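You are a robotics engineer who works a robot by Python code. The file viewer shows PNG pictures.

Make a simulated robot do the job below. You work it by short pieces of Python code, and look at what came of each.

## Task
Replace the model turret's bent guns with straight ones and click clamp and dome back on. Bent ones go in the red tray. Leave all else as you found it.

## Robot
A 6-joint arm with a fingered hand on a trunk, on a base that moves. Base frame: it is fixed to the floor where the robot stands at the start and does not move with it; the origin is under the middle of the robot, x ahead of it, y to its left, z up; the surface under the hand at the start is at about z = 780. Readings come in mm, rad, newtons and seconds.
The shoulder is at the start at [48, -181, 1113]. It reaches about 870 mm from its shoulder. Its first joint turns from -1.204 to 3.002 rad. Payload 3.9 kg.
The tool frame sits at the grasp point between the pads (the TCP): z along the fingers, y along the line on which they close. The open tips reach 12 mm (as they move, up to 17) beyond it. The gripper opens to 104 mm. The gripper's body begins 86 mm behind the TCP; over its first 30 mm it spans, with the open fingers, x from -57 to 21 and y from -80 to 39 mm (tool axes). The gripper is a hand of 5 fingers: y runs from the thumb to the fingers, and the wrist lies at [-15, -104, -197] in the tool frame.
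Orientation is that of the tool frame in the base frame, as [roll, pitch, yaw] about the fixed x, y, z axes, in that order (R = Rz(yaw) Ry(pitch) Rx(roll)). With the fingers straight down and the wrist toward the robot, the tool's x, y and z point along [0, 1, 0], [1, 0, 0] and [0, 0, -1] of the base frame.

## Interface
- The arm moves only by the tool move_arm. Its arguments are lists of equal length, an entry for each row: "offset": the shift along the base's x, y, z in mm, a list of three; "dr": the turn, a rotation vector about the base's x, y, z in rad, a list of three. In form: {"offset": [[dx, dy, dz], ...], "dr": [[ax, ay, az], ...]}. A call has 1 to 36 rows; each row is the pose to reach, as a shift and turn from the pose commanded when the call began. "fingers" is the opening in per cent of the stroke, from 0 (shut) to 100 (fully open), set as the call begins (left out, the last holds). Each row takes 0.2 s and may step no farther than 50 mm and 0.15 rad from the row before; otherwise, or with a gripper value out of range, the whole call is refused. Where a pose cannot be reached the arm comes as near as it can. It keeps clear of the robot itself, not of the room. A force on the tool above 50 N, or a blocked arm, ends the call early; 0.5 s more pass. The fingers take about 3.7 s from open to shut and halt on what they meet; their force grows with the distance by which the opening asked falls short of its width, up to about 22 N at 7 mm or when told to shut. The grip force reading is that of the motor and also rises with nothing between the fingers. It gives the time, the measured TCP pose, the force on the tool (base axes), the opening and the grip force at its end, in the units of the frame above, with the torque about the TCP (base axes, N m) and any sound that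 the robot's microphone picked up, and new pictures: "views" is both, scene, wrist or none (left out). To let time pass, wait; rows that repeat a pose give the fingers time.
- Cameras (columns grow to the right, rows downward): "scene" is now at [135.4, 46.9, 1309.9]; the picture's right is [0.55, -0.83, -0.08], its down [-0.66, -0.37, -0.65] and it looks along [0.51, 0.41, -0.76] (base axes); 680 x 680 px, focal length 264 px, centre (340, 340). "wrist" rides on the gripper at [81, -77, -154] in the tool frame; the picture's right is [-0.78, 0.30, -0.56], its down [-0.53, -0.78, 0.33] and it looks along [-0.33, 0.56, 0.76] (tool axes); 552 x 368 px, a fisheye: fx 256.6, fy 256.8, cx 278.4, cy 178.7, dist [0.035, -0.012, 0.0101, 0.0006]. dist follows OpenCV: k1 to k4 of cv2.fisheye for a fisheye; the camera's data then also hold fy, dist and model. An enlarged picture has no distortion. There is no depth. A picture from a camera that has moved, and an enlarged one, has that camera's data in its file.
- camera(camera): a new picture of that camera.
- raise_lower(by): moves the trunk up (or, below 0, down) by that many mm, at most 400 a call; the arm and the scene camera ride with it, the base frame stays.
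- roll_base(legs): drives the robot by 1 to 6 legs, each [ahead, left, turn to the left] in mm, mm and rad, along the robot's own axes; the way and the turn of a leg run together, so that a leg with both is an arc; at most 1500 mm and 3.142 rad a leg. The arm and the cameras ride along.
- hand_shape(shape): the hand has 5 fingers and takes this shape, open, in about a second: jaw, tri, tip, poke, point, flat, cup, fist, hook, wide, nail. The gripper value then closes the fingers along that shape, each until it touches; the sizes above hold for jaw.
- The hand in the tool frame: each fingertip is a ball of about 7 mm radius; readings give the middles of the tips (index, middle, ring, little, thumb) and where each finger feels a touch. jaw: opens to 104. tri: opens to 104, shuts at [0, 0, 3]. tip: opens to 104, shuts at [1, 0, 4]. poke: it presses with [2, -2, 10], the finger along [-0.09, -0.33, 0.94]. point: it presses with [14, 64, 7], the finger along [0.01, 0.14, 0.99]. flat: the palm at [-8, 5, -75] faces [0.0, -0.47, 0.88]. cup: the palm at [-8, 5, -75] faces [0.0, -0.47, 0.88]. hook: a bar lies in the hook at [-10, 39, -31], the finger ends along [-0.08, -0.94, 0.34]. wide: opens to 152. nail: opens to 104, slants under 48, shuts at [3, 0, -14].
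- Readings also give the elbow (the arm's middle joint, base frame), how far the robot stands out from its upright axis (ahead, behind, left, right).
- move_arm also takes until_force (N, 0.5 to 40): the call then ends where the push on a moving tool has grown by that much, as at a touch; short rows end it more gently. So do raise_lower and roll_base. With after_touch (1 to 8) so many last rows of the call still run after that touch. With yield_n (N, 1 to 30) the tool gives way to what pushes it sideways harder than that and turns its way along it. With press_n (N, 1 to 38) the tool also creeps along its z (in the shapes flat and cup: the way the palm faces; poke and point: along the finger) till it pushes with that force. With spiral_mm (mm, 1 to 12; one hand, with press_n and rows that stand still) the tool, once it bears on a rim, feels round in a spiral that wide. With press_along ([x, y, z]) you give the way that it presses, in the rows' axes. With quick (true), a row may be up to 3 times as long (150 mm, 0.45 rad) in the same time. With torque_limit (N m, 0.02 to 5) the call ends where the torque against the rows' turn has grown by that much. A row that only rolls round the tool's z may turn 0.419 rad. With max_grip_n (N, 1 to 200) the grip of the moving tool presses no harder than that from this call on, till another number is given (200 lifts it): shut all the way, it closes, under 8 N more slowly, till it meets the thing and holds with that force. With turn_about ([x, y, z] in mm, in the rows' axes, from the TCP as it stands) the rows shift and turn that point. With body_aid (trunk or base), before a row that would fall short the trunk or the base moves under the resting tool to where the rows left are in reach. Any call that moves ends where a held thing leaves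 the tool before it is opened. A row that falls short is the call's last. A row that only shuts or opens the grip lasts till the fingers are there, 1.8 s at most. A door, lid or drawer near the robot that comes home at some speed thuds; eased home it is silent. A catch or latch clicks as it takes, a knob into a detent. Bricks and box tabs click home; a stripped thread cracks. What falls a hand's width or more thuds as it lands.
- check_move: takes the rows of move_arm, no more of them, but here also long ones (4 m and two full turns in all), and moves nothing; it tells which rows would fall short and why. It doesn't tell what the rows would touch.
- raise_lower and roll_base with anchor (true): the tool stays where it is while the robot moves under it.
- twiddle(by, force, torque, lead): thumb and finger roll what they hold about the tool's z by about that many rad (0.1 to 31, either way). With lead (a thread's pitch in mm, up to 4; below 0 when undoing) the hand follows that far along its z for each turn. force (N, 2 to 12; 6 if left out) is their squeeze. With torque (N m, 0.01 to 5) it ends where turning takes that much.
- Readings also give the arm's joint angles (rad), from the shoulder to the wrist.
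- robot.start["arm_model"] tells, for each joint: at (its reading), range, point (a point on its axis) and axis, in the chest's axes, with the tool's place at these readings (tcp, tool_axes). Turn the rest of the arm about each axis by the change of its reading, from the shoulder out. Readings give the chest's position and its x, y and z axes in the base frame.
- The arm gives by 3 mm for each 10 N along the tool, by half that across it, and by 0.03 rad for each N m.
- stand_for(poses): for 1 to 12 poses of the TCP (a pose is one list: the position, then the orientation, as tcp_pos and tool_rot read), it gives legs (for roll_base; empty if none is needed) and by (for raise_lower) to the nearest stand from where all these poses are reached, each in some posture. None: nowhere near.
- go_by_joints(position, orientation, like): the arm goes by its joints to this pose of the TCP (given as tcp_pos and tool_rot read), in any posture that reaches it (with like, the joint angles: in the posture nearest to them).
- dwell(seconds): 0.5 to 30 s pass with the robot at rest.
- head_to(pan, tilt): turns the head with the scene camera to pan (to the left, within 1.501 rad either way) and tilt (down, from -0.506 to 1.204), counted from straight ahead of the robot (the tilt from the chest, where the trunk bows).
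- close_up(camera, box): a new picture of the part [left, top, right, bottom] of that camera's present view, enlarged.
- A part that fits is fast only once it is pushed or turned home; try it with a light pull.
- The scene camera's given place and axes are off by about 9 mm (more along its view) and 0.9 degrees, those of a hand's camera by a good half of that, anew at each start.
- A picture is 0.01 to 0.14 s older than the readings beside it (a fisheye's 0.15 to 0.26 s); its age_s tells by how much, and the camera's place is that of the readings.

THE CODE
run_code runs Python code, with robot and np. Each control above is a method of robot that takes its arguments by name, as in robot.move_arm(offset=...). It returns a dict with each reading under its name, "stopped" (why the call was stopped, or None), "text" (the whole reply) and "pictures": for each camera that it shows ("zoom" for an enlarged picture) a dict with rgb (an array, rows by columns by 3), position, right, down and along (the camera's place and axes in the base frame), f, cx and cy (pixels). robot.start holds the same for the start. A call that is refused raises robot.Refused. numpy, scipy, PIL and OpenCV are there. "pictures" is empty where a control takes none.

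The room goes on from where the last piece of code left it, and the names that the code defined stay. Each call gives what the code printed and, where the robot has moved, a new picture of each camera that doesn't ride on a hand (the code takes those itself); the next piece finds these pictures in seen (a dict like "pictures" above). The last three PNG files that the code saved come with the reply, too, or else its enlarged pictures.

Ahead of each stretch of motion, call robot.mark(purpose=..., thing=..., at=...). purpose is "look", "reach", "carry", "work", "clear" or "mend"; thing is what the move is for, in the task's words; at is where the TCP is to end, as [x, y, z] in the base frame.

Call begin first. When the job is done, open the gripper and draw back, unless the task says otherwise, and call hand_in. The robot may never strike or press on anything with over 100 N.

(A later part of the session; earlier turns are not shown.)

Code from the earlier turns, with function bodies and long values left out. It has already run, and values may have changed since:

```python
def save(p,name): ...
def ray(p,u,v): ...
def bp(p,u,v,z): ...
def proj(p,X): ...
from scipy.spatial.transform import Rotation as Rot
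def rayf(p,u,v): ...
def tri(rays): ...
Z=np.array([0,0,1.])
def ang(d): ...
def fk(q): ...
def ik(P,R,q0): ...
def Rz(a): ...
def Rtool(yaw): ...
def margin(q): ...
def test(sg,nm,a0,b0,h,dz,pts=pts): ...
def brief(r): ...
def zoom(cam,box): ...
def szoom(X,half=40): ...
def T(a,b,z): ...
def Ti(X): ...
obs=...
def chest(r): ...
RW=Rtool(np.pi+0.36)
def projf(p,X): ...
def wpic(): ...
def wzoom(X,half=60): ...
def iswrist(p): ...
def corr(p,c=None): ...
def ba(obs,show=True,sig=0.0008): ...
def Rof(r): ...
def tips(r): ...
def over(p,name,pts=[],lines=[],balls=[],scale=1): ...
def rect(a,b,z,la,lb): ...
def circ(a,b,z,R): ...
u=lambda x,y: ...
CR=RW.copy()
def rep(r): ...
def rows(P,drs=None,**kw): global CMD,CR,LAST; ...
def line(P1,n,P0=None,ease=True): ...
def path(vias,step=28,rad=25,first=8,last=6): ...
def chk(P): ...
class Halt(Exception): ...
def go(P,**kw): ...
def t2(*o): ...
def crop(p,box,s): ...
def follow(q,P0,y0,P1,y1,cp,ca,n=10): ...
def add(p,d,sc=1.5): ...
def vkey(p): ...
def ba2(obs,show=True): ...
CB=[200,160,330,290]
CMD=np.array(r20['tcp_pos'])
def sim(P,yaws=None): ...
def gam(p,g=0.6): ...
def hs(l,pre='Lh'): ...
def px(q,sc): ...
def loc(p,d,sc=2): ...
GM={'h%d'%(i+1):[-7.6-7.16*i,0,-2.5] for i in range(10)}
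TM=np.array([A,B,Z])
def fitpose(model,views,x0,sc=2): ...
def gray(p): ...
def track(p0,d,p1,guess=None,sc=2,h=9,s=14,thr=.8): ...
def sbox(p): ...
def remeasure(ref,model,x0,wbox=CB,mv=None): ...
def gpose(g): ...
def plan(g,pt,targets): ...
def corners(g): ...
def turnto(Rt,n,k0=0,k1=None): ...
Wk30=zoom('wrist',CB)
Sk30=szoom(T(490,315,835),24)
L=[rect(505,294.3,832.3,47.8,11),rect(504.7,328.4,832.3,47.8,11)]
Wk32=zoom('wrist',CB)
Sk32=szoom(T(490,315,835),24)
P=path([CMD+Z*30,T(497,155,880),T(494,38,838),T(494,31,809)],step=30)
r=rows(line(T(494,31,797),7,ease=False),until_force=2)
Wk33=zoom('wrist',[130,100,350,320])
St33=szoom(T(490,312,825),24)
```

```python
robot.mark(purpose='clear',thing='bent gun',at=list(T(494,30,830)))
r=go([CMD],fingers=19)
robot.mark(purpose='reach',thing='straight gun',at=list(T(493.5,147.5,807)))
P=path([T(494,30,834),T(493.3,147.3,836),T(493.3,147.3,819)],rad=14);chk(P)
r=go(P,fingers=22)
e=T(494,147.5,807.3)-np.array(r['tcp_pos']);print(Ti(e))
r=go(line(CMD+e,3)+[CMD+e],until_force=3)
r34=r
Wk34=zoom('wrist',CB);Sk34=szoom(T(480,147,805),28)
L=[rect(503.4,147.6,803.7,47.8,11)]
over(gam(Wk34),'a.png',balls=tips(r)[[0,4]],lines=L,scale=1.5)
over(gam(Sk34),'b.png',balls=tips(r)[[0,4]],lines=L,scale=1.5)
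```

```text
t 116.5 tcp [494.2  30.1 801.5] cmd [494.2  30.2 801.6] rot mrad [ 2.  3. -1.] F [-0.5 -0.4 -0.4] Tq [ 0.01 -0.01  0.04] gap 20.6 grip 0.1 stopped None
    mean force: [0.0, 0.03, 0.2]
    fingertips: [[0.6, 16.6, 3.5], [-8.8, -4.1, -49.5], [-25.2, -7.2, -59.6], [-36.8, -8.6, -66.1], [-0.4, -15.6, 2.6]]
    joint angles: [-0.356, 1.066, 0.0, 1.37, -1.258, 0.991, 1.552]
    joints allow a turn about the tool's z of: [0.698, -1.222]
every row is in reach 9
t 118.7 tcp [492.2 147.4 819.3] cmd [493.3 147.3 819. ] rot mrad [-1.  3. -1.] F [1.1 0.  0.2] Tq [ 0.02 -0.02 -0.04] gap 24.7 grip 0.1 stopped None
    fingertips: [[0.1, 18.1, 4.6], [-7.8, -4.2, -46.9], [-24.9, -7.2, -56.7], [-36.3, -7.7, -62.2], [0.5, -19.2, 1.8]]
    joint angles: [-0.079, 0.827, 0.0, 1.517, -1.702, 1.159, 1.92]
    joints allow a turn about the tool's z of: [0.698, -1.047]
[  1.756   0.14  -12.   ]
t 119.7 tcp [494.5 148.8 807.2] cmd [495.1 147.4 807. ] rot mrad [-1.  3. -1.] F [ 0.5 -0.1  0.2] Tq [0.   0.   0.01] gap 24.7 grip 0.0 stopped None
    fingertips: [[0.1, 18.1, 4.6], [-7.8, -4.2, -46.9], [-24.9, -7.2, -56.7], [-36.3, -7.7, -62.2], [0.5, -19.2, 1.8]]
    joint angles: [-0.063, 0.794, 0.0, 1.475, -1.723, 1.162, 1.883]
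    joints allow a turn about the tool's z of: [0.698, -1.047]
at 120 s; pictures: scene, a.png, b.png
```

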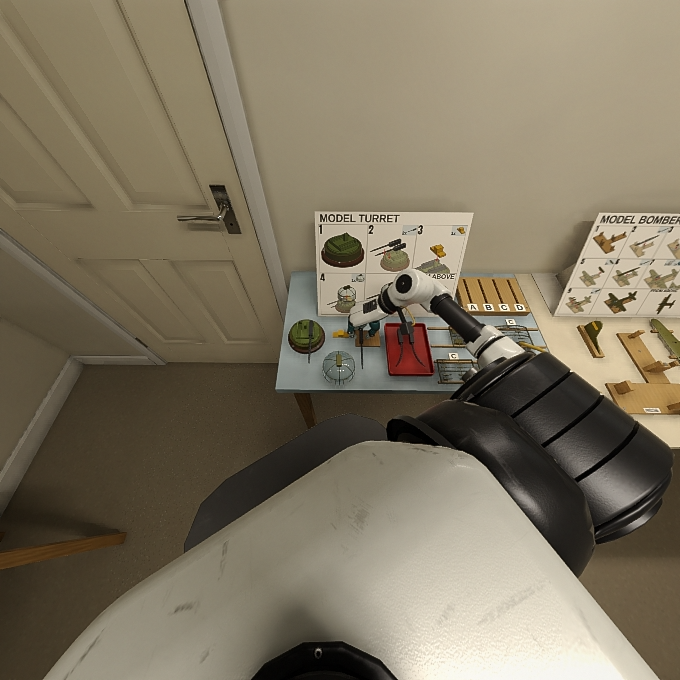

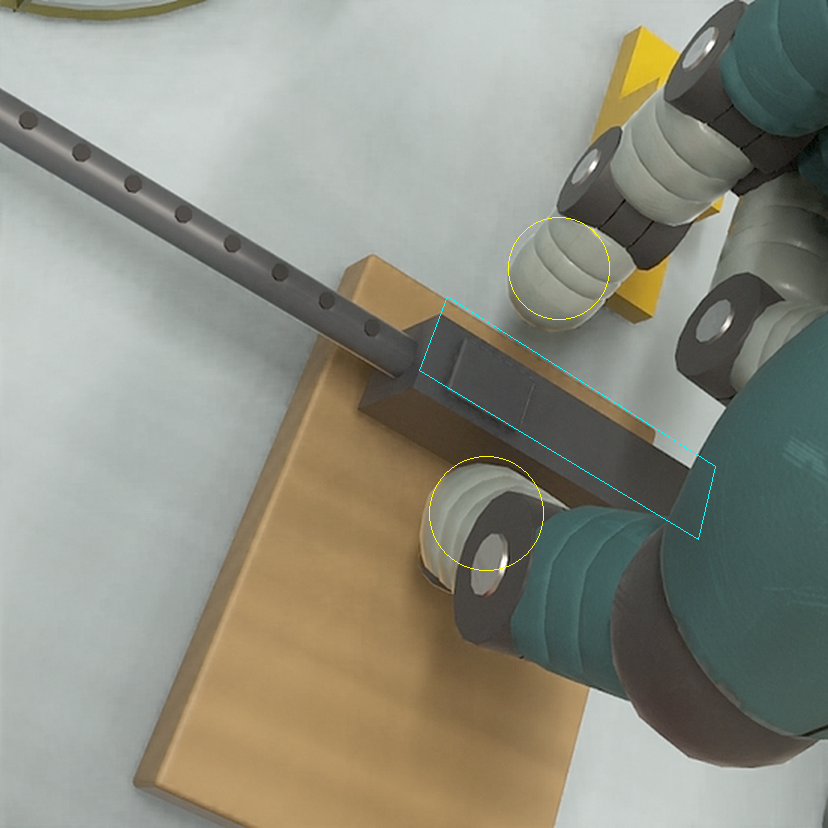

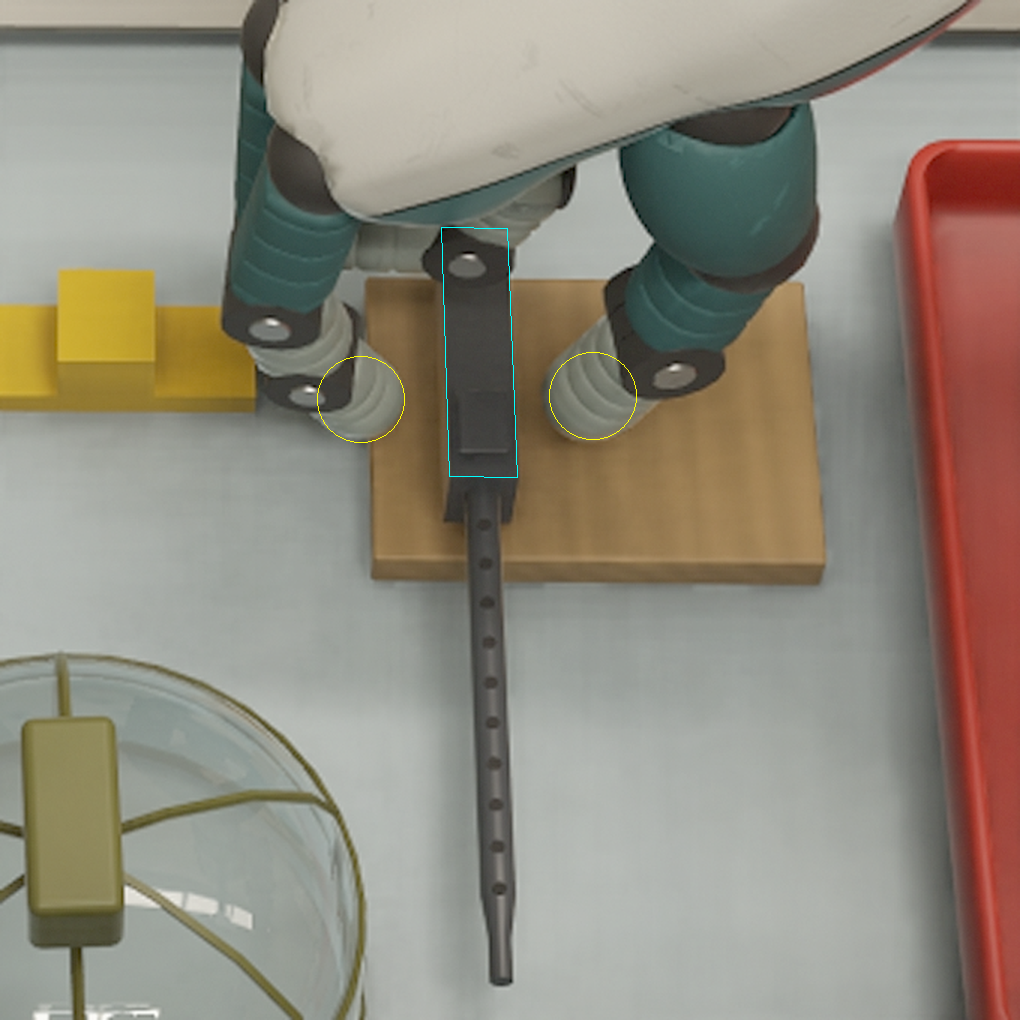

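```python
r=go([CMD]*2,fingers=0,max_grip_n=8)
assert 4<r['finger_gap']<12
Wk35=zoom('wrist',CB)
robot.mark(purpose='carry',thing='straight gun',at=list(T(495,328.5,837)))
P=path([CMD+Z*74,T(495,327,880),T(495,327,845.5)],rad=18,step=26,first=6,last=4);P+=[P[-1]]*2
Rt=Rot.from_rotvec(np.array([.11,.02,-.02])@TM).as_matrix()@RW
r=go(P,drs=turnto(Rt,len(P),3,len(P)-6))
r36=r
Wk36=zoom('wrist',CB);Sk36=szoom(T(470,315,830),28)
over(gam(Wk36),'a.png',scale=2)
over(gam(Sk36),'b.png',scale=2)
```

```text
t 121.6 tcp [494.3 148.6 807.2] cmd [495.1 147.4 807. ] rot mrad [-1.  3. -1.] F [0.4 0.4 0.2] Tq [-0.03  0.01  0.01] gap 10.9 grip 8.1 stopped None
    mean force: [-0.02, 0.16, 0.12]
    fingertips: [[1.7, 6.8, 2.6], [-8.1, -3.6, -55.8], [-23.8, -6.7, -62.8], [-35.6, -8.0, -67.5], [0.5, -14.3, 1.7]]
    touch: [[1.1, 3.4, 2.8], -, -, -, [0.6, -8.2, 3.0]]
    joint angles: [-0.063, 0.794, 0.0, 1.475, -1.723, 1.162, 1.883]
    joints allow a turn about the tool's z of: [0.698, -1.047]
t 125.1 tcp [495.6 327.9 845.6] cmd [495.  327.  845.5] rot mrad [115.  22. -26.] F [-0.7  0.2 -0.4] Tq [ 0.04 -0.01  0.02] gap 10.7 grip 7.8 stopped None
    mean force: [0.47, -0.17, -0.19]
    fingertips: [[1.0, 7.1, 3.0], [-8.0, -2.1, -58.5], [-25.4, -4.4, -64.9], [-37.2, -6.2, -69.6], [1.1, -13.8, 1.7]]
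    touch: [[1.7, 3.1, 3.6], -, -, -, [0.6, -7.6, 3.1]]
    joint angles: [0.25, 0.38, 0.0, 1.477, -2.107, 1.332, 2.089]
    joints allow a turn about the tool's z of: [0.698, -1.222]
at 125 s; pictures: scene, a.png, b.png
```

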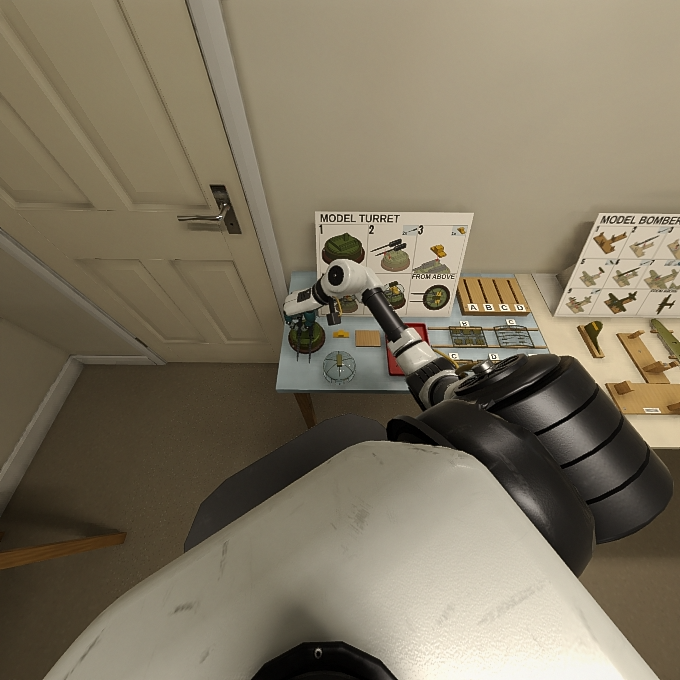

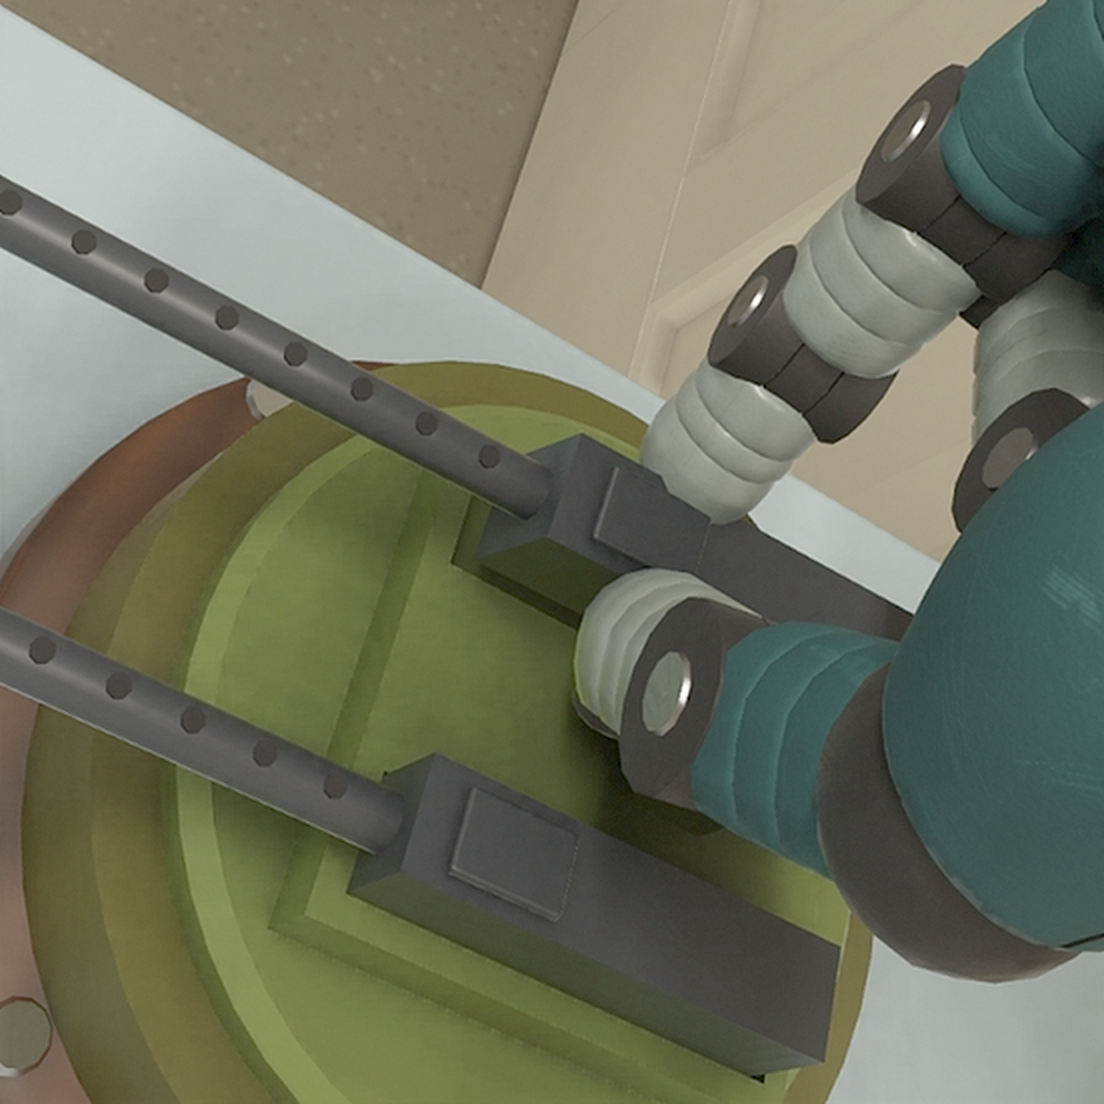

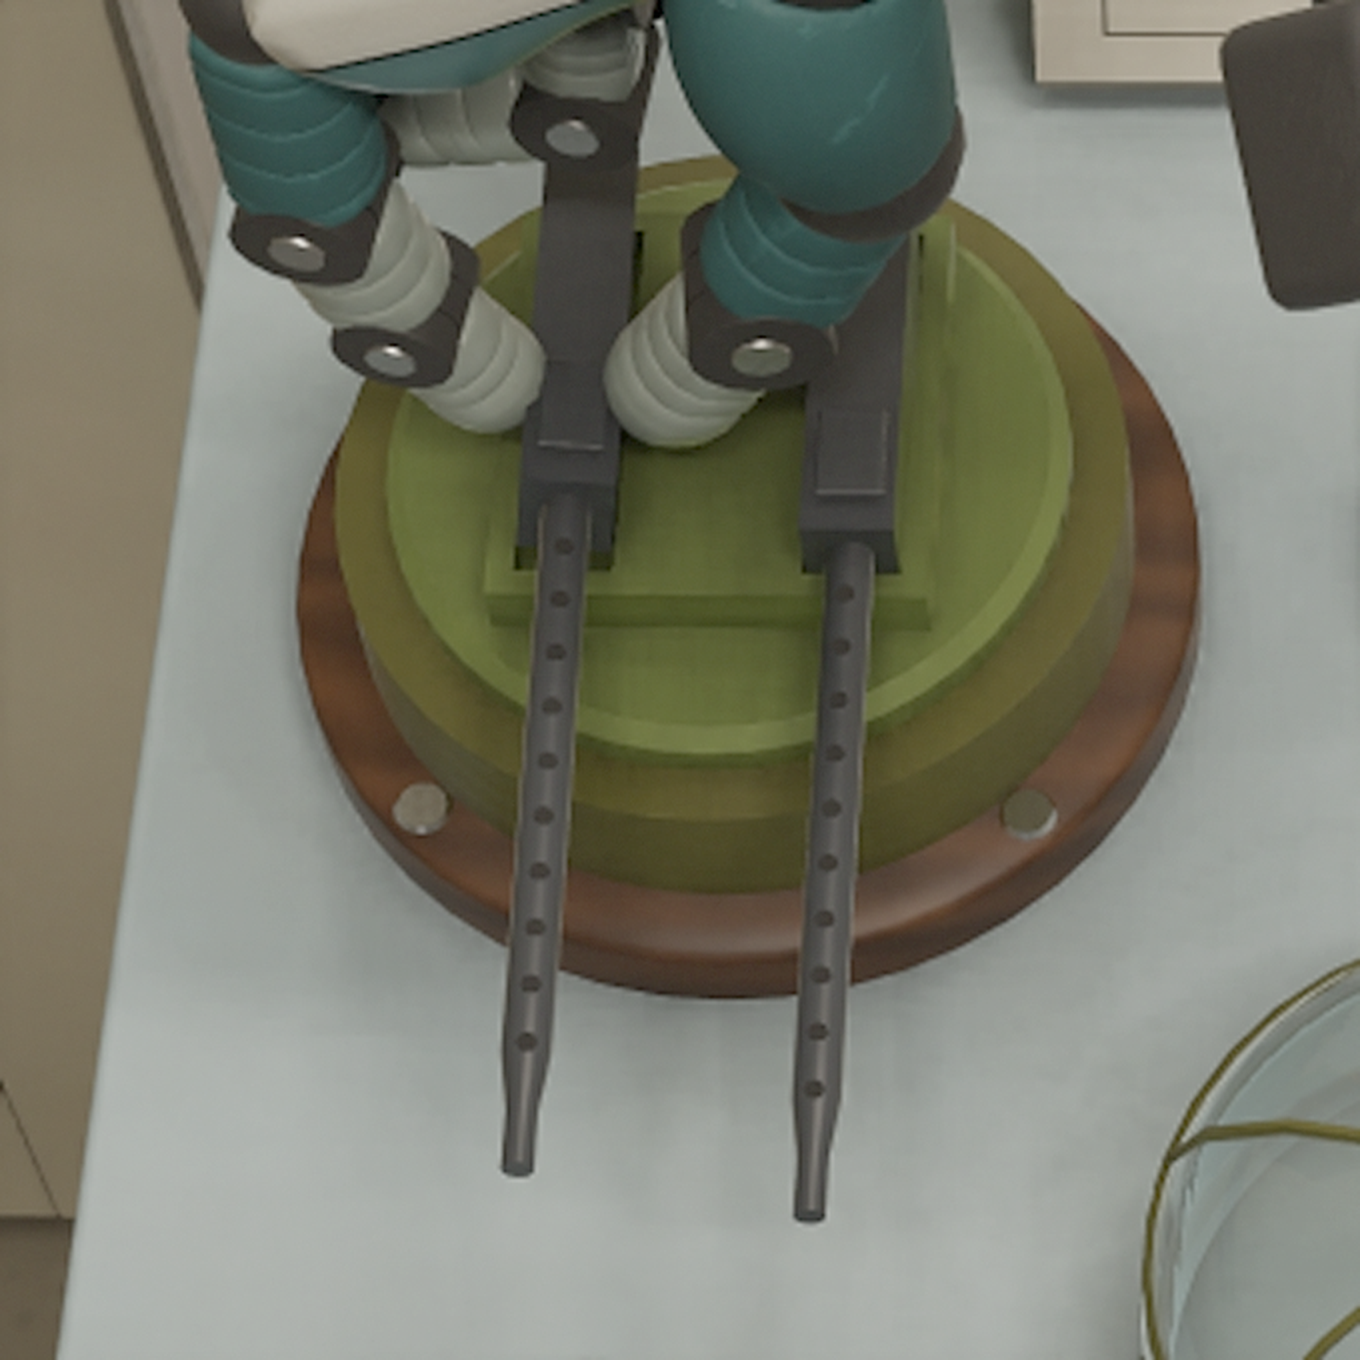

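```python
add(Wk30,dict(hs([(225,597),(175,573),(124,548),(70,522),(16,495)],'Rh'),**hs([(325,356),(283,329),(242,300),(202,269),(163,235)]),NFL=(304,578),NFR=(269,665),NBL=(591,728),NBR=(571,810),pFR=(203,682),LFL=(394,341)))
add(Wk32,dict(hs([(259,586),(209,561),(157,536),(104,509),(50,481)],'Rh'),NFL=(335,565),NFR=(301,653),NBL=(624,717),NBR=(604,800),screw=(28,732),pFR=(234,674),bedLFR=(358,415)))
s33=dict(hs([(621,540),(618,587),(616,633),(613,680),(610,728)],'Rh'),NFL=(581,485),NFR=(665,486),NBL=(602,188),NBR=(682,188),screwL=(252,729),screw=(784,734),pFL=(306,540),pFR=(694,545),bedLFR=(417,521),sheetBL=(791,93))
add(St33,s33)
w36=dict(hs([(336,786),(265,753),(193,720),(119,686),(42,651)],'Rh'),NFL=(437,753),NFR=(401,869),NBL=(840,946),NBR=(824,1060),pFR=(303,914),screw=(21,1035),bedLFR=(450,563))
s36=dict(hs([(844,593),(840,646),(837,700),(834,753),(831,808)],'Rh'),NFL=(799,530),NFR=(894,531),screwL=(422,808),screw=(1029,813),pFL=(484,591),pFR=(929,597),bedLFR=(611,570),sheetBL=(1036,80))
add(Wk36,w36,2);add(Sk36,s36,2)
PT=ba2(obs,show=False)
for n in ['screw','screwL','pFR','pFL','bedLFR','bedRFR','NFL','NFR','NBL','NBR','Rh1','Rh5','LFL','bFL','bFR','bBL','wFL','wBR']: print(n,Ti(PT[n]).round(2))
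c=loc(St33,s33,1.5);zp=np.mean([PT[n][2] for n in ('pFR','pFL','bedRFR','bedLFR')])
for n,q in dict(bedLFL=(332,519),bedLFR_=(417,521),bedLBL=(365,224),bedLBR=(447,224),postFL=(493,363),postFR=(538,364)).items():
    PT[n]=bp(c,*px(q,1.5),zp);print(n,Ti(PT[n]).round(2))
gw36=dict(hs([(490,456),(427,423),(362,389),(295,353),(227,317),(156,280),(84,241)],'h'),FL=(582,434),FR=(547,536),FRb=(474,560))
gs36=dict(hs([(564,546),(560,599),(556,652),(551,706),(547,761),(543,815),(539,871),(535,927),(531,984),(526,1042)],'h'),FL=(520,478),FR=(615,484),FRb=(610,553),FLb=(519,546))
g=fitpose(GM,[(loc(Wk36,w36),gw36),(loc(Sk36,s36),gs36)],[481,328,841]);corners(g)
```

```text
cost 119.40147002011818 704
s [  0.627  -1.096 -10.773] [-11.118   2.437  -4.473] [2.06  1.756 2.08 ] [2.417 2.8   2.778]
w [-5.283 -0.648 -8.021] [ 3.315  5.751 -2.506] [0.606 0.799 1.23 ] [2.887 2.455 2.795]
screw [466.37 274.43 791.25]
screwL [465.75 347.64 791.46]
pFR [477.7  285.11 822.43]
pFL [477.64 337.22 822.2 ]
bedLFR [480.74 322.55 822.35]
bedRFR [480.72 288.38 822.78]
NFL [481.31 299.84 831.59]
NFR [481.   288.59 832.11]
NBL [528.97 300.15 832.01]
NBR [528.75 289.17 832.55]
Rh1 [473.77 294.03 829.52]
Rh5 [444.84 293.46 829.99]
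LFL [480.75 333.64 832.39]
bFL [502.33 319.32 848.25]
bFR [502.01 303.27 848.86]
bBL [520.9  319.64 847.61]
wFL [502.21 336.32 837.36]
wBR [520.27 286.42 837.66]
loc shift [-0.14 -0.02  0.03] rms px 0.37
bedLFL [480.83 333.99 822.44]
bedLFR_ [480.72 322.56 822.44]
bedLBL [528.98 334.   822.44]
bedLBR [529.19 322.63 822.44]
postFL [506.26 314.41 822.44]
postFR [506.2  308.25 822.44]
loc shift [ 0.03 -0.51  0.92] rms px 0.44
loc shift [ 0.02 -0.07  0.08] rms px 0.46
pose [481.68 325.37 841.21] rot mrad [158.   3.  26.] sd [0.07 0.09 0.16] [9. 3. 2.] rms 1.06
{'FLb': (481.46, 333.31, 826.27), 'FRb': (481.75, 322.45, 824.55), 'BLb': (529.25, 334.57, 826.25), 'BRb': (529.53, 323.71, 824.52)}
at 125 s; pictures: none, as the robot has not moved
```

```python
robot.mark(purpose='work',thing='straight gun',at=list(T(494.5,329.5,836)))
RV=[.13,.02,.002]
P,D=plan(g,GM['BRb'],[((527.9,324.4,z),RV) for z in (823.6,822.6,821.7,820.9,820.2)])
r=rows(P,drs=D,until_force=1.5)
REF=(Wk36,w36,gw36,Sk36,s36,gs36)
g,Wk37,Sk37=remeasure(REF,GM,[481,328,838]);corners(g)
over(gam(Wk37),'a.png',scale=2)
over(gam(Sk37),'b.png',scale=2)
```

```text
t 127.0 tcp [493.4 329.  843.3] cmd [493.4 329.  843.3] rot mrad [ 82.  38. -45.] F [-0.5 -0.7 -0.5] Tq [0.02 0.   0.01] gap 10.7 grip 7.7 stopped stopped in row 5: the force on the tool changed by as much as was asked; the commanded pose now lies on the row's line, as far along as the tool got
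    fingertips: [[1.4, 7.8, 3.0], [-8.0, -2.1, -58.5], [-25.4, -4.4, -64.9], [-37.2, -6.2, -69.6], [-0.1, -13.1, 2.4]]
    touch: [[1.6, 2.7, 3.4], -, -, -, [1.5, -7.3, 3.0]]
    joint angles: [0.26, 0.368, 0.0, 1.475, -2.15, 1.356, 2.128]
    joints allow a turn about the tool's z of: [0.698, -1.222]
    stopped in row 5: the force on the tool changed by as much as was asked; the commanded pose now lies on the row's line, as far along as the tool got
11 13 9 0
loc shift [-1.28  0.81  0.94] rms px 0.52
loc shift [ 0.01 -0.06  0.13] rms px 0.54
Traceback (most recent call last):
  File "code59", line 6, in <module>
    g,Wk37,Sk37=remeasure(REF,GM,[481,328,838]);corners(g)
                ~~~~~~~~~^^^^^^^^^^^^^^^^^^^^^^
  File "code48", line 24, in remeasure
    return fitpose(model,[(loc(W,w),a),(loc(S,s),b)],x0),W,S
           ~~~~~~~^^^^^^^^^^^^^^^^^^^^^^^^^^^^^^^^^^^^^^
  File "code47", line 27, in fitpose
    s=least_squares(f,np.r_[x0,0,0,0],x_scale='jac',loss='soft_l1');sd=np.sqrt(np.diag(np.linalg.inv(s.jac.T@s.jac)))
  File "code47", line 26, in f
    return np.concatenate([(proj(c,(np.array([model[n] for n in d])@R.T+x[:3])@TM)-px(list(d.values()),sc)).ravel() for c,d in views])/.7
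                                    ~~~~~~~~~~~~~~~~~~~~~~~~~~~~~~~^~~~
ValueError: matmul: Input operand 1 has a mismatch in its core dimension 0, with gufunc signature (n?,k),(k,m?)->(n?,m?) (size 3 is different from 0)
at 127 s; pictures: scene, 272_zoom.png, 273_zoom.png
```

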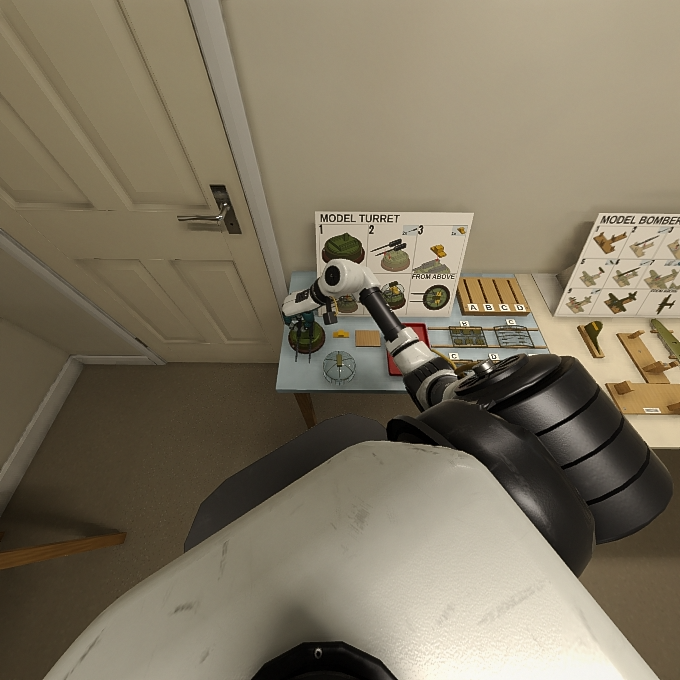

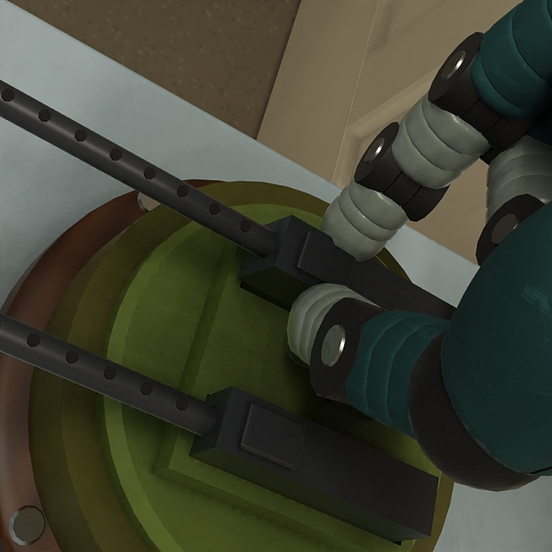

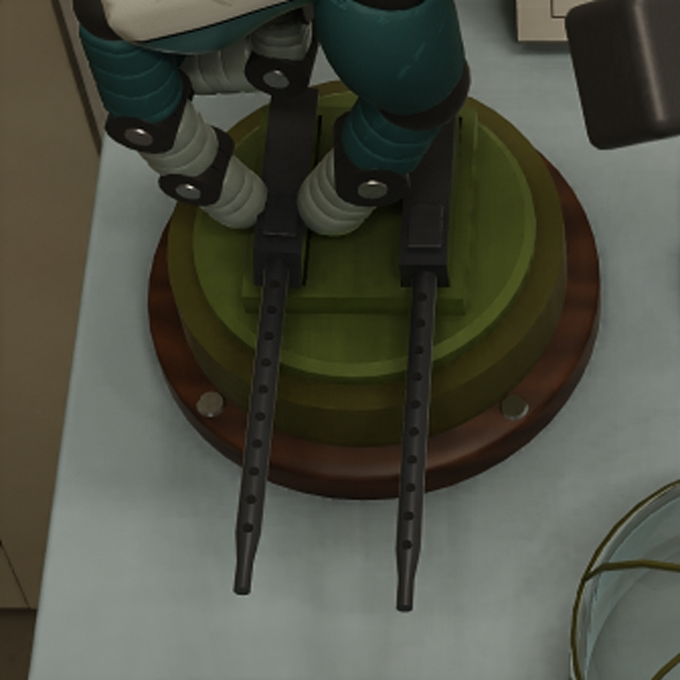

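```python
r37=r
def remeasure(ref,model,x0,mv,wbox=CB):
    W0_,w0,gw0,S0_,s0,gs0=ref
    W=zoom('wrist',wbox);S=zoom('scene',np.round(sbox(S0_)))
    w=track(W0_,w0,W,lambda n,q:q+proj(corr(W),PT[n])-proj(corr(W0_),PT[n]));s=track(S0_,s0,S)
    X=T(*x0);dS=proj(corr(S),X+mv)-proj(corr(S0_),X)
    a=track(W0_,gw0,W);b=track(S0_,gs0,S,lambda n,q:q+dS,s=11,thr=.7)
    print(len(w),len(s),len(a),len(b))
    return fitpose(model,[v for v in [(loc(W,w),a),(loc(S,s),b)] if v[1]],x0),W,S
g,Wk37,Sk37=remeasure(REF,GM,[481,328,838],np.array(r['tcp_pos'])-r36['tcp_pos']);corners(g)
over(gam(Wk37),'a.png',scale=2)
over(gam(Sk37),'b.png',scale=2)
```

```text
11 13 9 13
loc shift [-1.28  0.81  0.93] rms px 0.52
loc shift [ 0.   -0.06  0.13] rms px 0.55
pose [479.49 326.81 839.54] rot mrad [75. 40.  1.] sd [0.07 0.1  0.19] [13.  4.  2.] rms 2.63
{'FLb': (478.86, 333.48, 824.0), 'FRb': (478.85, 322.51, 823.18), 'BLb': (526.62, 333.58, 822.1), 'BRb': (526.61, 322.61, 821.28)}
at 127 s; pictures: a.png, b.png
```

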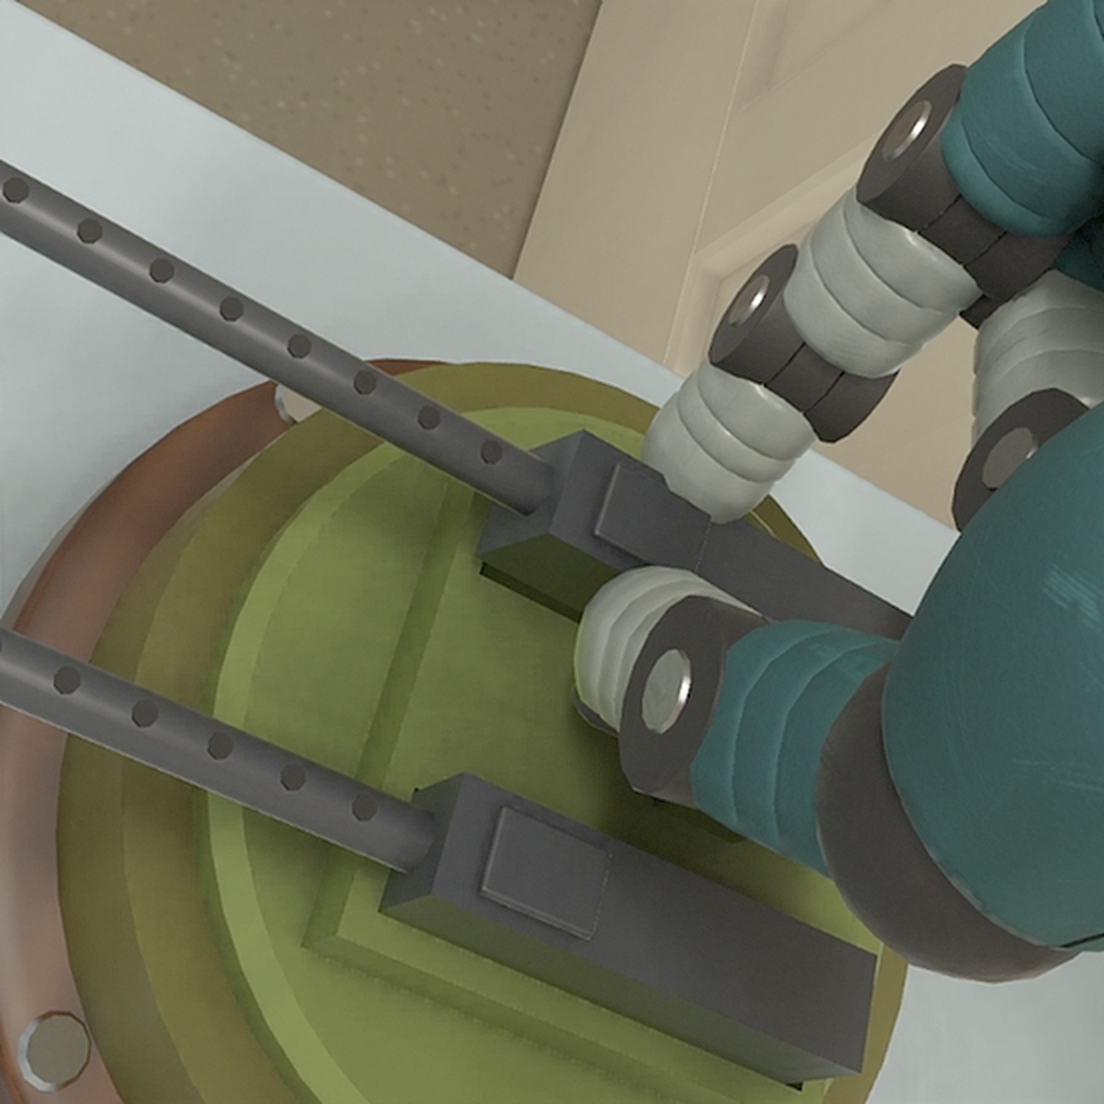

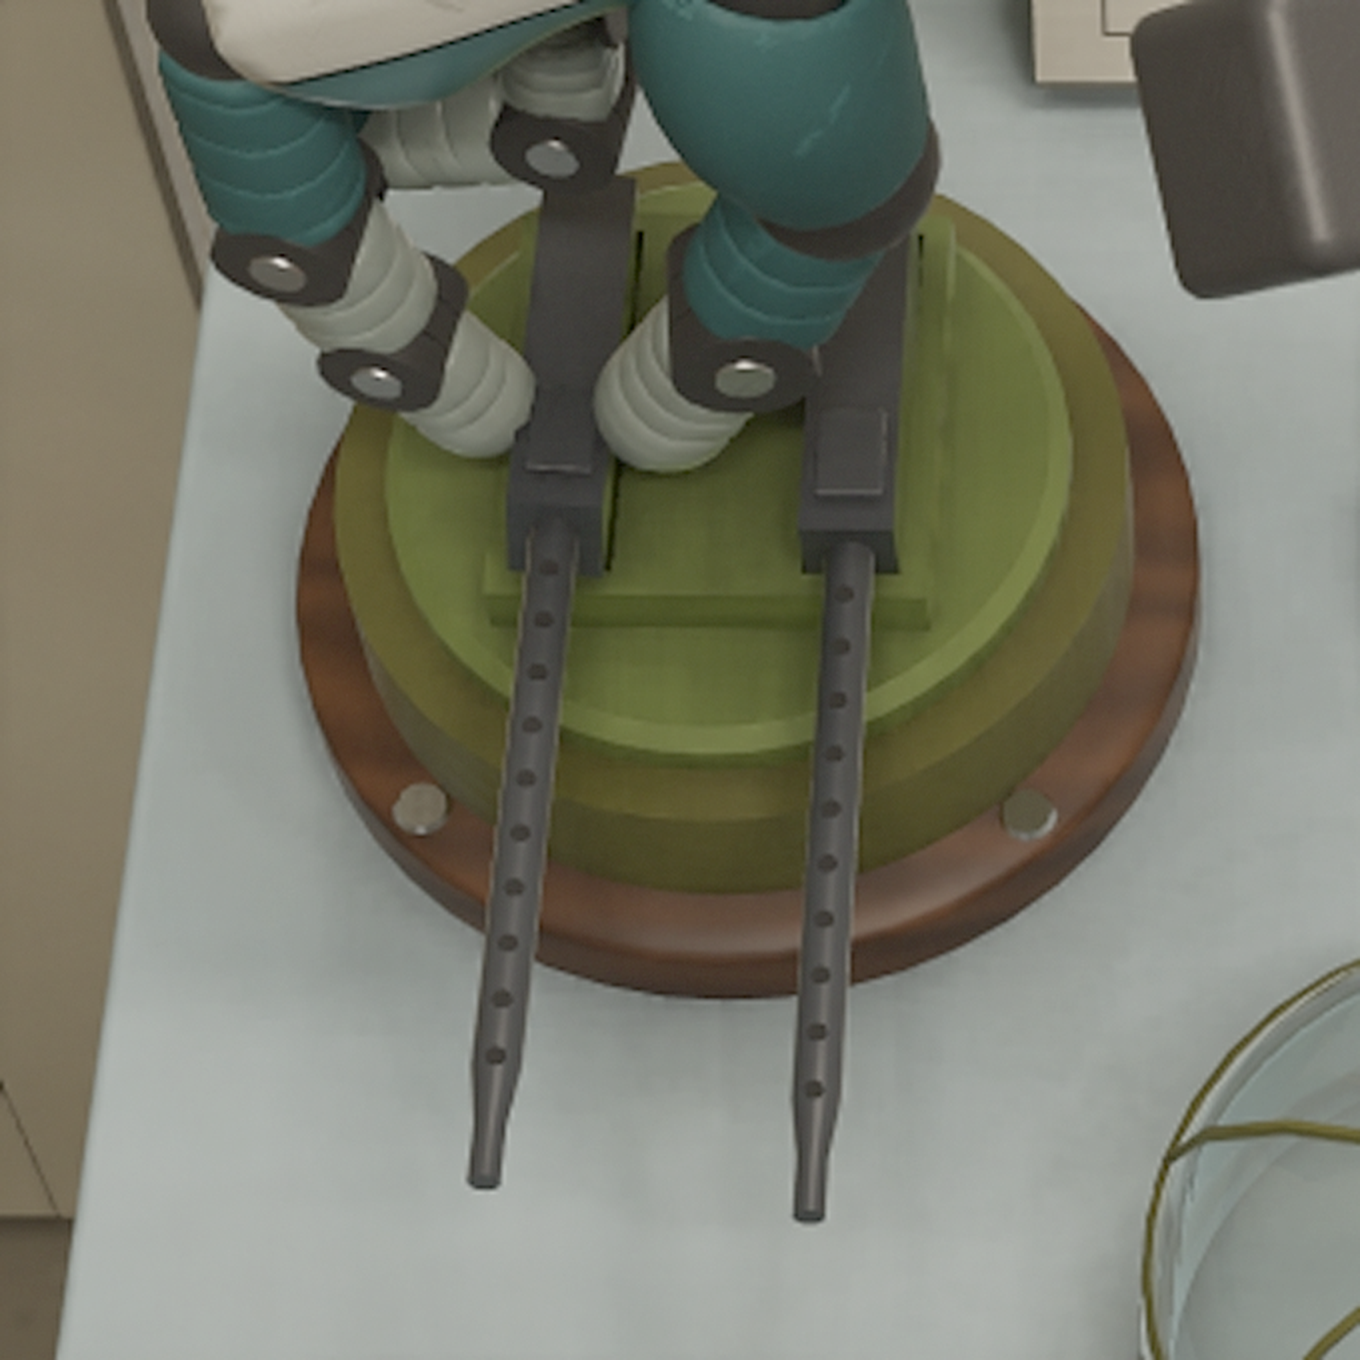

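```python
w37=dict(hs([(365,808),(293,777),(220,746),(145,714),(67,680)],'Rh'),NFL=(465,772),NFR=(432,891),NBL=(875,956),NBR=(863,1072),pFR=(336,932),screw=(58,1048),bedLFR=(480,573))
s37={n:(q[0]-1,q[1]) for n,q in s36.items()}
gw37=dict(hs([(492,452),(429,418),(365,382),(299,346),(232,308),(162,269),(90,230)],'h'),FL=(585,429),FR=(548,531),FRb=(475,555))
gs37=dict(hs([(549,567),(543,619),(537,672),(532,724),(526,778),(520,832),(514,887),(508,943),(502,999),(496,1056)],'h'),FL=(507,501),FR=(602,507),FRb=(602,576),FLb=(510,570),BR=(636,179))
g=fitpose(GM,[(loc(Wk37,w37),gw37),(loc(Sk37,s37),gs37)],[481,328,839]);corners(g)
```

```text
loc shift [-1.18  1.21  1.11] rms px 0.6
loc shift [-0.01 -0.09  0.08] rms px 0.46
pose [479.47 326.82 839.59] rot mrad [120.  39.   3.] sd [0.07 0.08 0.18] [11.  4.  2.] rms 1.22
{'FLb': (478.84, 334.2, 824.38), 'FRb': (478.85, 323.28, 823.06), 'BLb': (526.6, 334.47, 822.54), 'BRb': (526.61, 323.55, 821.22)}
at 127 s; pictures: none, as the robot has not moved
```

```python
tg=[((528.0,322.9,821.2),[.12,.033,.002]),((529.4,322.1,821.0),[.115,.025,.002]),((529.7,321.9,820.7),[.1,.008,.002]),((529.7,321.9,820.1),[.065,0,.002]),((529.3,322.3,819.3),[.03,0,.002])]+[((529.0,322.8,z),[0,0,.002]) for z in (818.4,817.4,816.4,815.6)]
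P,D=plan(g,GM['BRb'],tg)
r=rows(P,drs=D,until_force=3)
r38=r
Wk38=zoom('wrist',CB);Sk38=szoom(T(470,315,830),28)
over(gam(Wk38),'a.png',scale=2)
over(gam(Sk38),'b.png',scale=2)
```

```text
t 128.6 tcp [496.4 328.5 841.6] cmd [496.4 328.5 841.6] rot mrad [ 33.   1. -51.] F [-1.3  0.6  1.4] Tq [0.02 0.   0.01] gap 10.7 grip 8.3 stopped stopped in row 6: the force on the tool changed by as much as was asked; the commanded pose now lies on the row's line, as far along as the tool got
    fingertips: [[1.4, 7.8, 3.0], [-8.0, -2.1, -58.5], [-25.4, -4.4, -64.9], [-37.2, -6.2, -69.6], [-0.4, -12.9, 2.1]]
    touch: [[0.3, 2.4, 4.0], -, -, -, [1.8, -7.0, 3.1]]
    joint angles: [0.264, 0.353, 0.0, 1.503, -2.231, 1.37, 2.147]
    joints allow a turn about the tool's z of: [0.698, -1.222]
    stopped in row 6: the force on the tool changed by as much as was asked; the commanded pose now lies on the row's line, as far along as the tool got
at 129 s; pictures: scene, a.png, b.png
```

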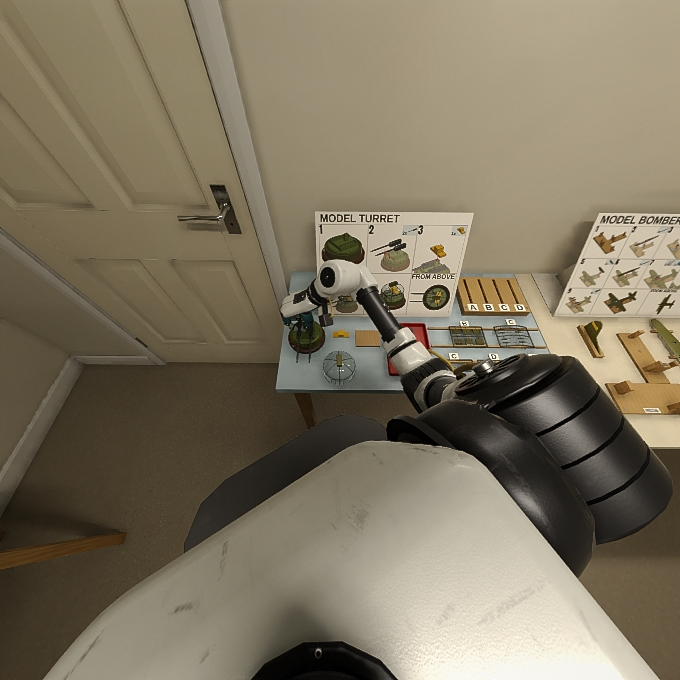

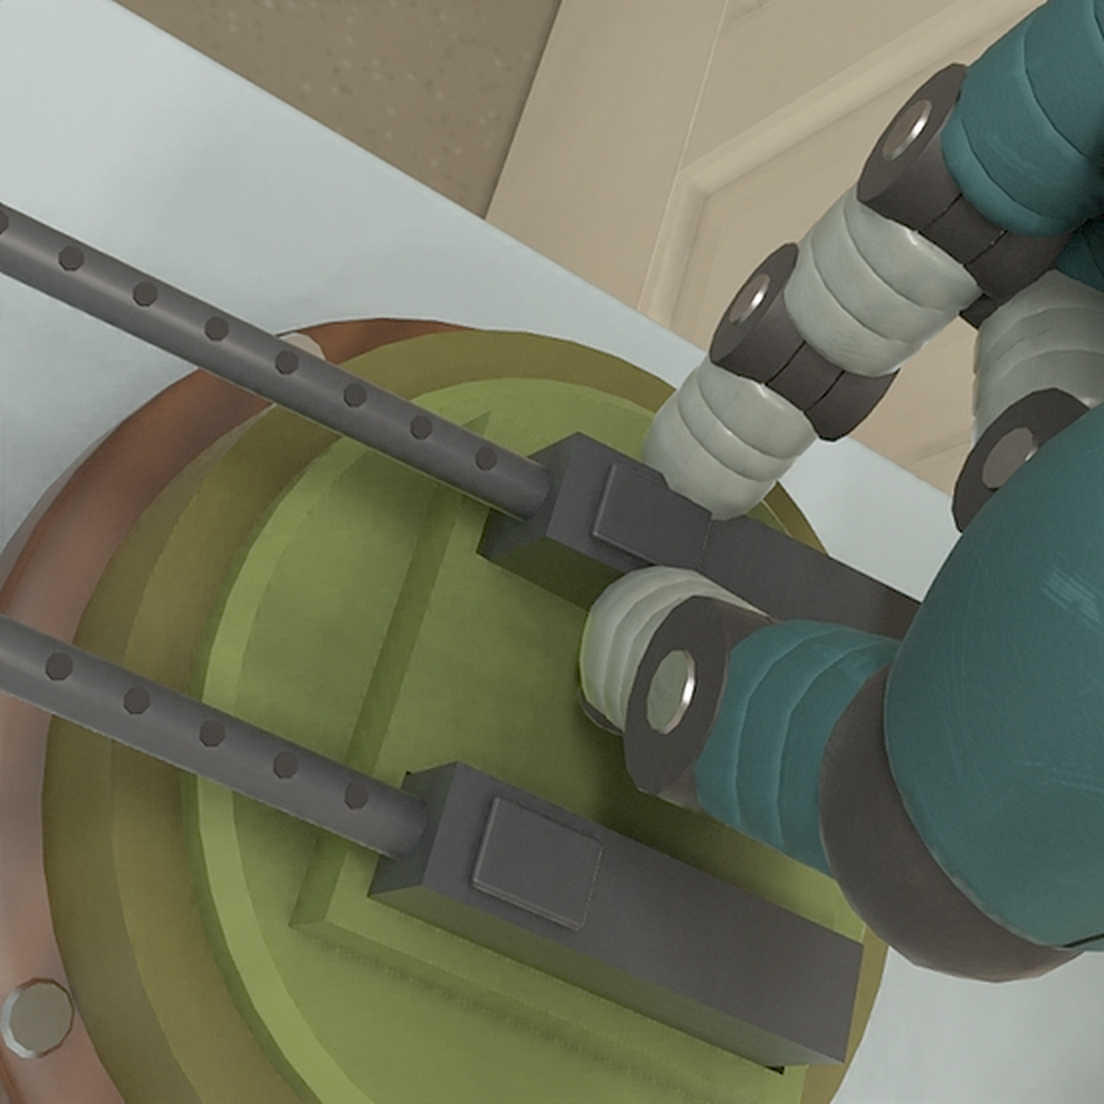

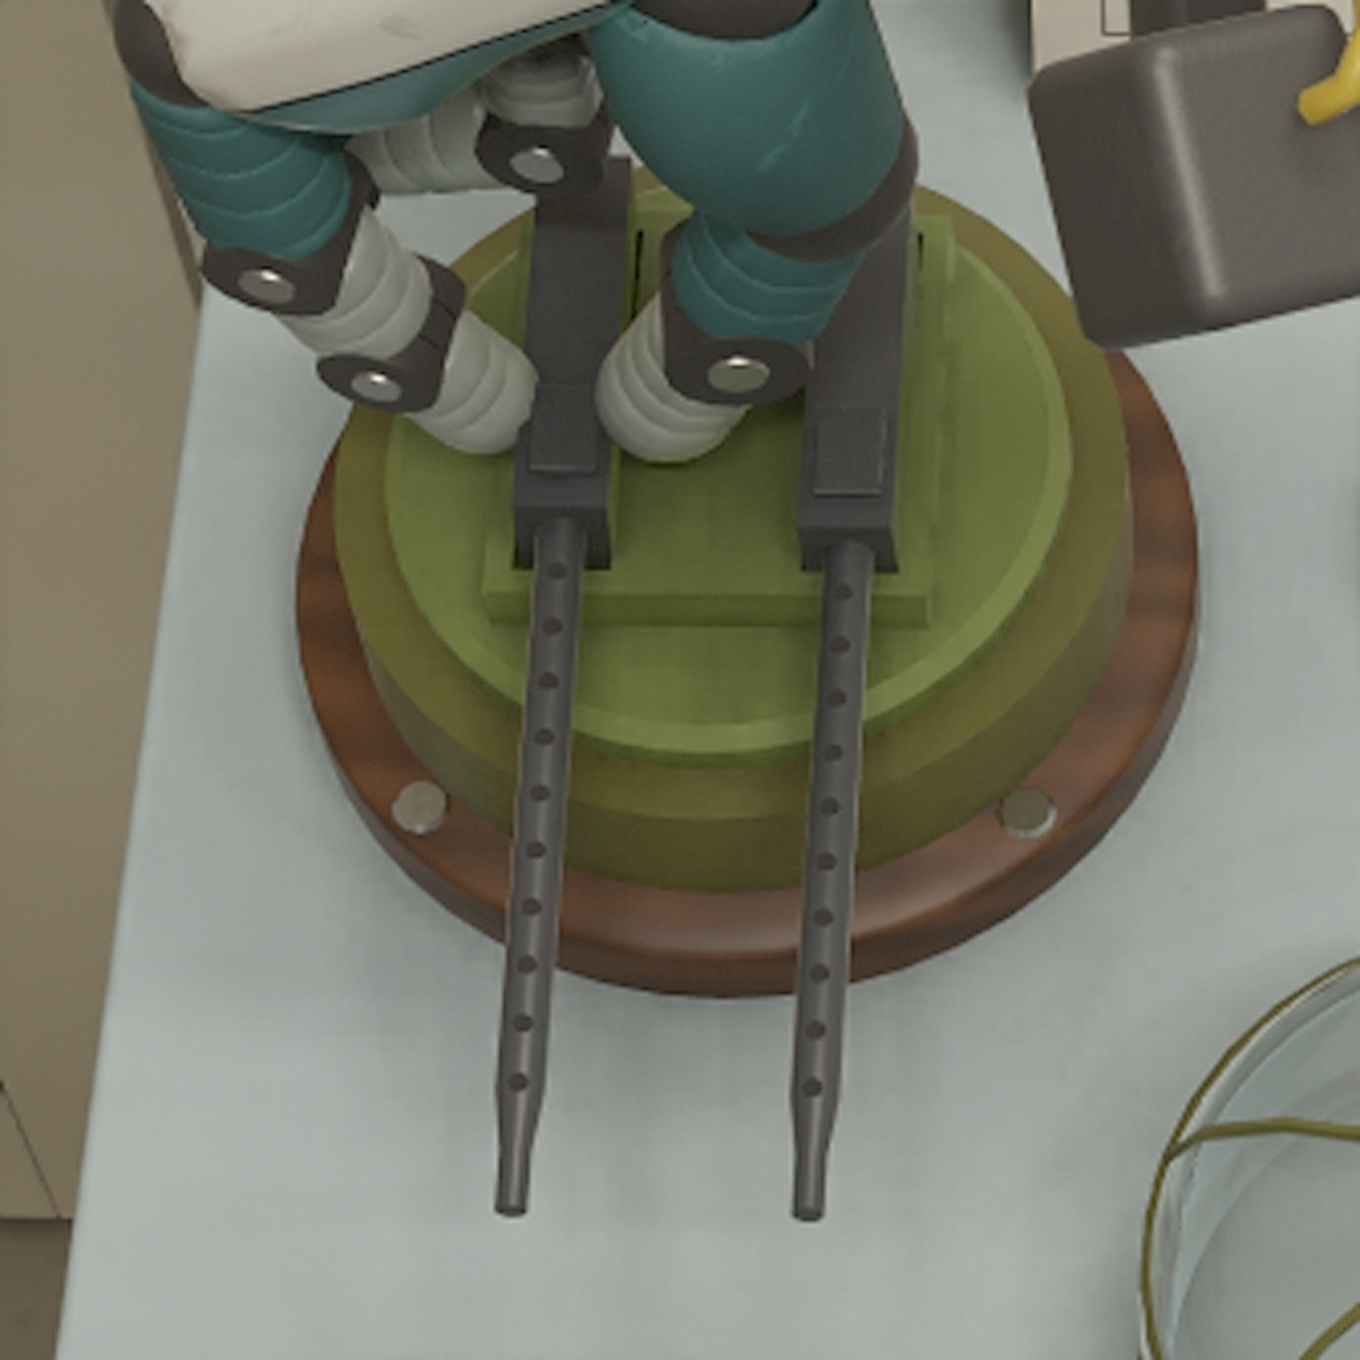

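```python
w38=dict(hs([(357,796),(286,765),(212,734),(137,701),(59,666)],'Rh'),NFL=(457,761),NFR=(421,882),NBL=(862,944),NBR=(848,1063),pFR=(326,917),screw=(39,1017),bedLFR=(476,552))
s38={n:(q[0]-2,q[1]-1) for n,q in s36.items() if n!='sheetBL'}
gw38=dict(hs([(487,458),(422,427),(355,395),(287,362),(217,329),(145,294),(71,258)],'h'),FL=(579,431),FR=(546,534))
gs38=dict(hs([(557,570),(552,625),(548,681),(544,737),(540,793),(535,849),(531,906),(526,964),(522,1023),(518,1082)],'h'),FL=(512,503),FR=(607,506),BR=(631,157))
cw,cs=loc(Wk38,w38),loc(Sk38,s38)
g=fitpose(GM,[(cw,gw38),(cs,gs38)],[481,328,838]);corners(g)
Sz=szoom(T(515,325,830),10);over(gam(Sz,.5),'a.png',scale=1.3)
```

```text
loc shift [-0.24  0.36 -0.89] rms px 0.71
loc shift [ 0.02 -0.2   0.08] rms px 0.46
pose [481.19 326.84 835.92] rot mrad [ 66. -57.  20.] sd [0.08 0.08 0.18] [28.  4.  2.] rms 0.53
{'FLb': (481.96, 333.4, 820.34), 'FRb': (482.2, 322.43, 819.62), 'BLb': (529.67, 334.28, 823.08), 'BRb': (529.92, 323.3, 822.36)}
at 129 s; pictures: a.png
```

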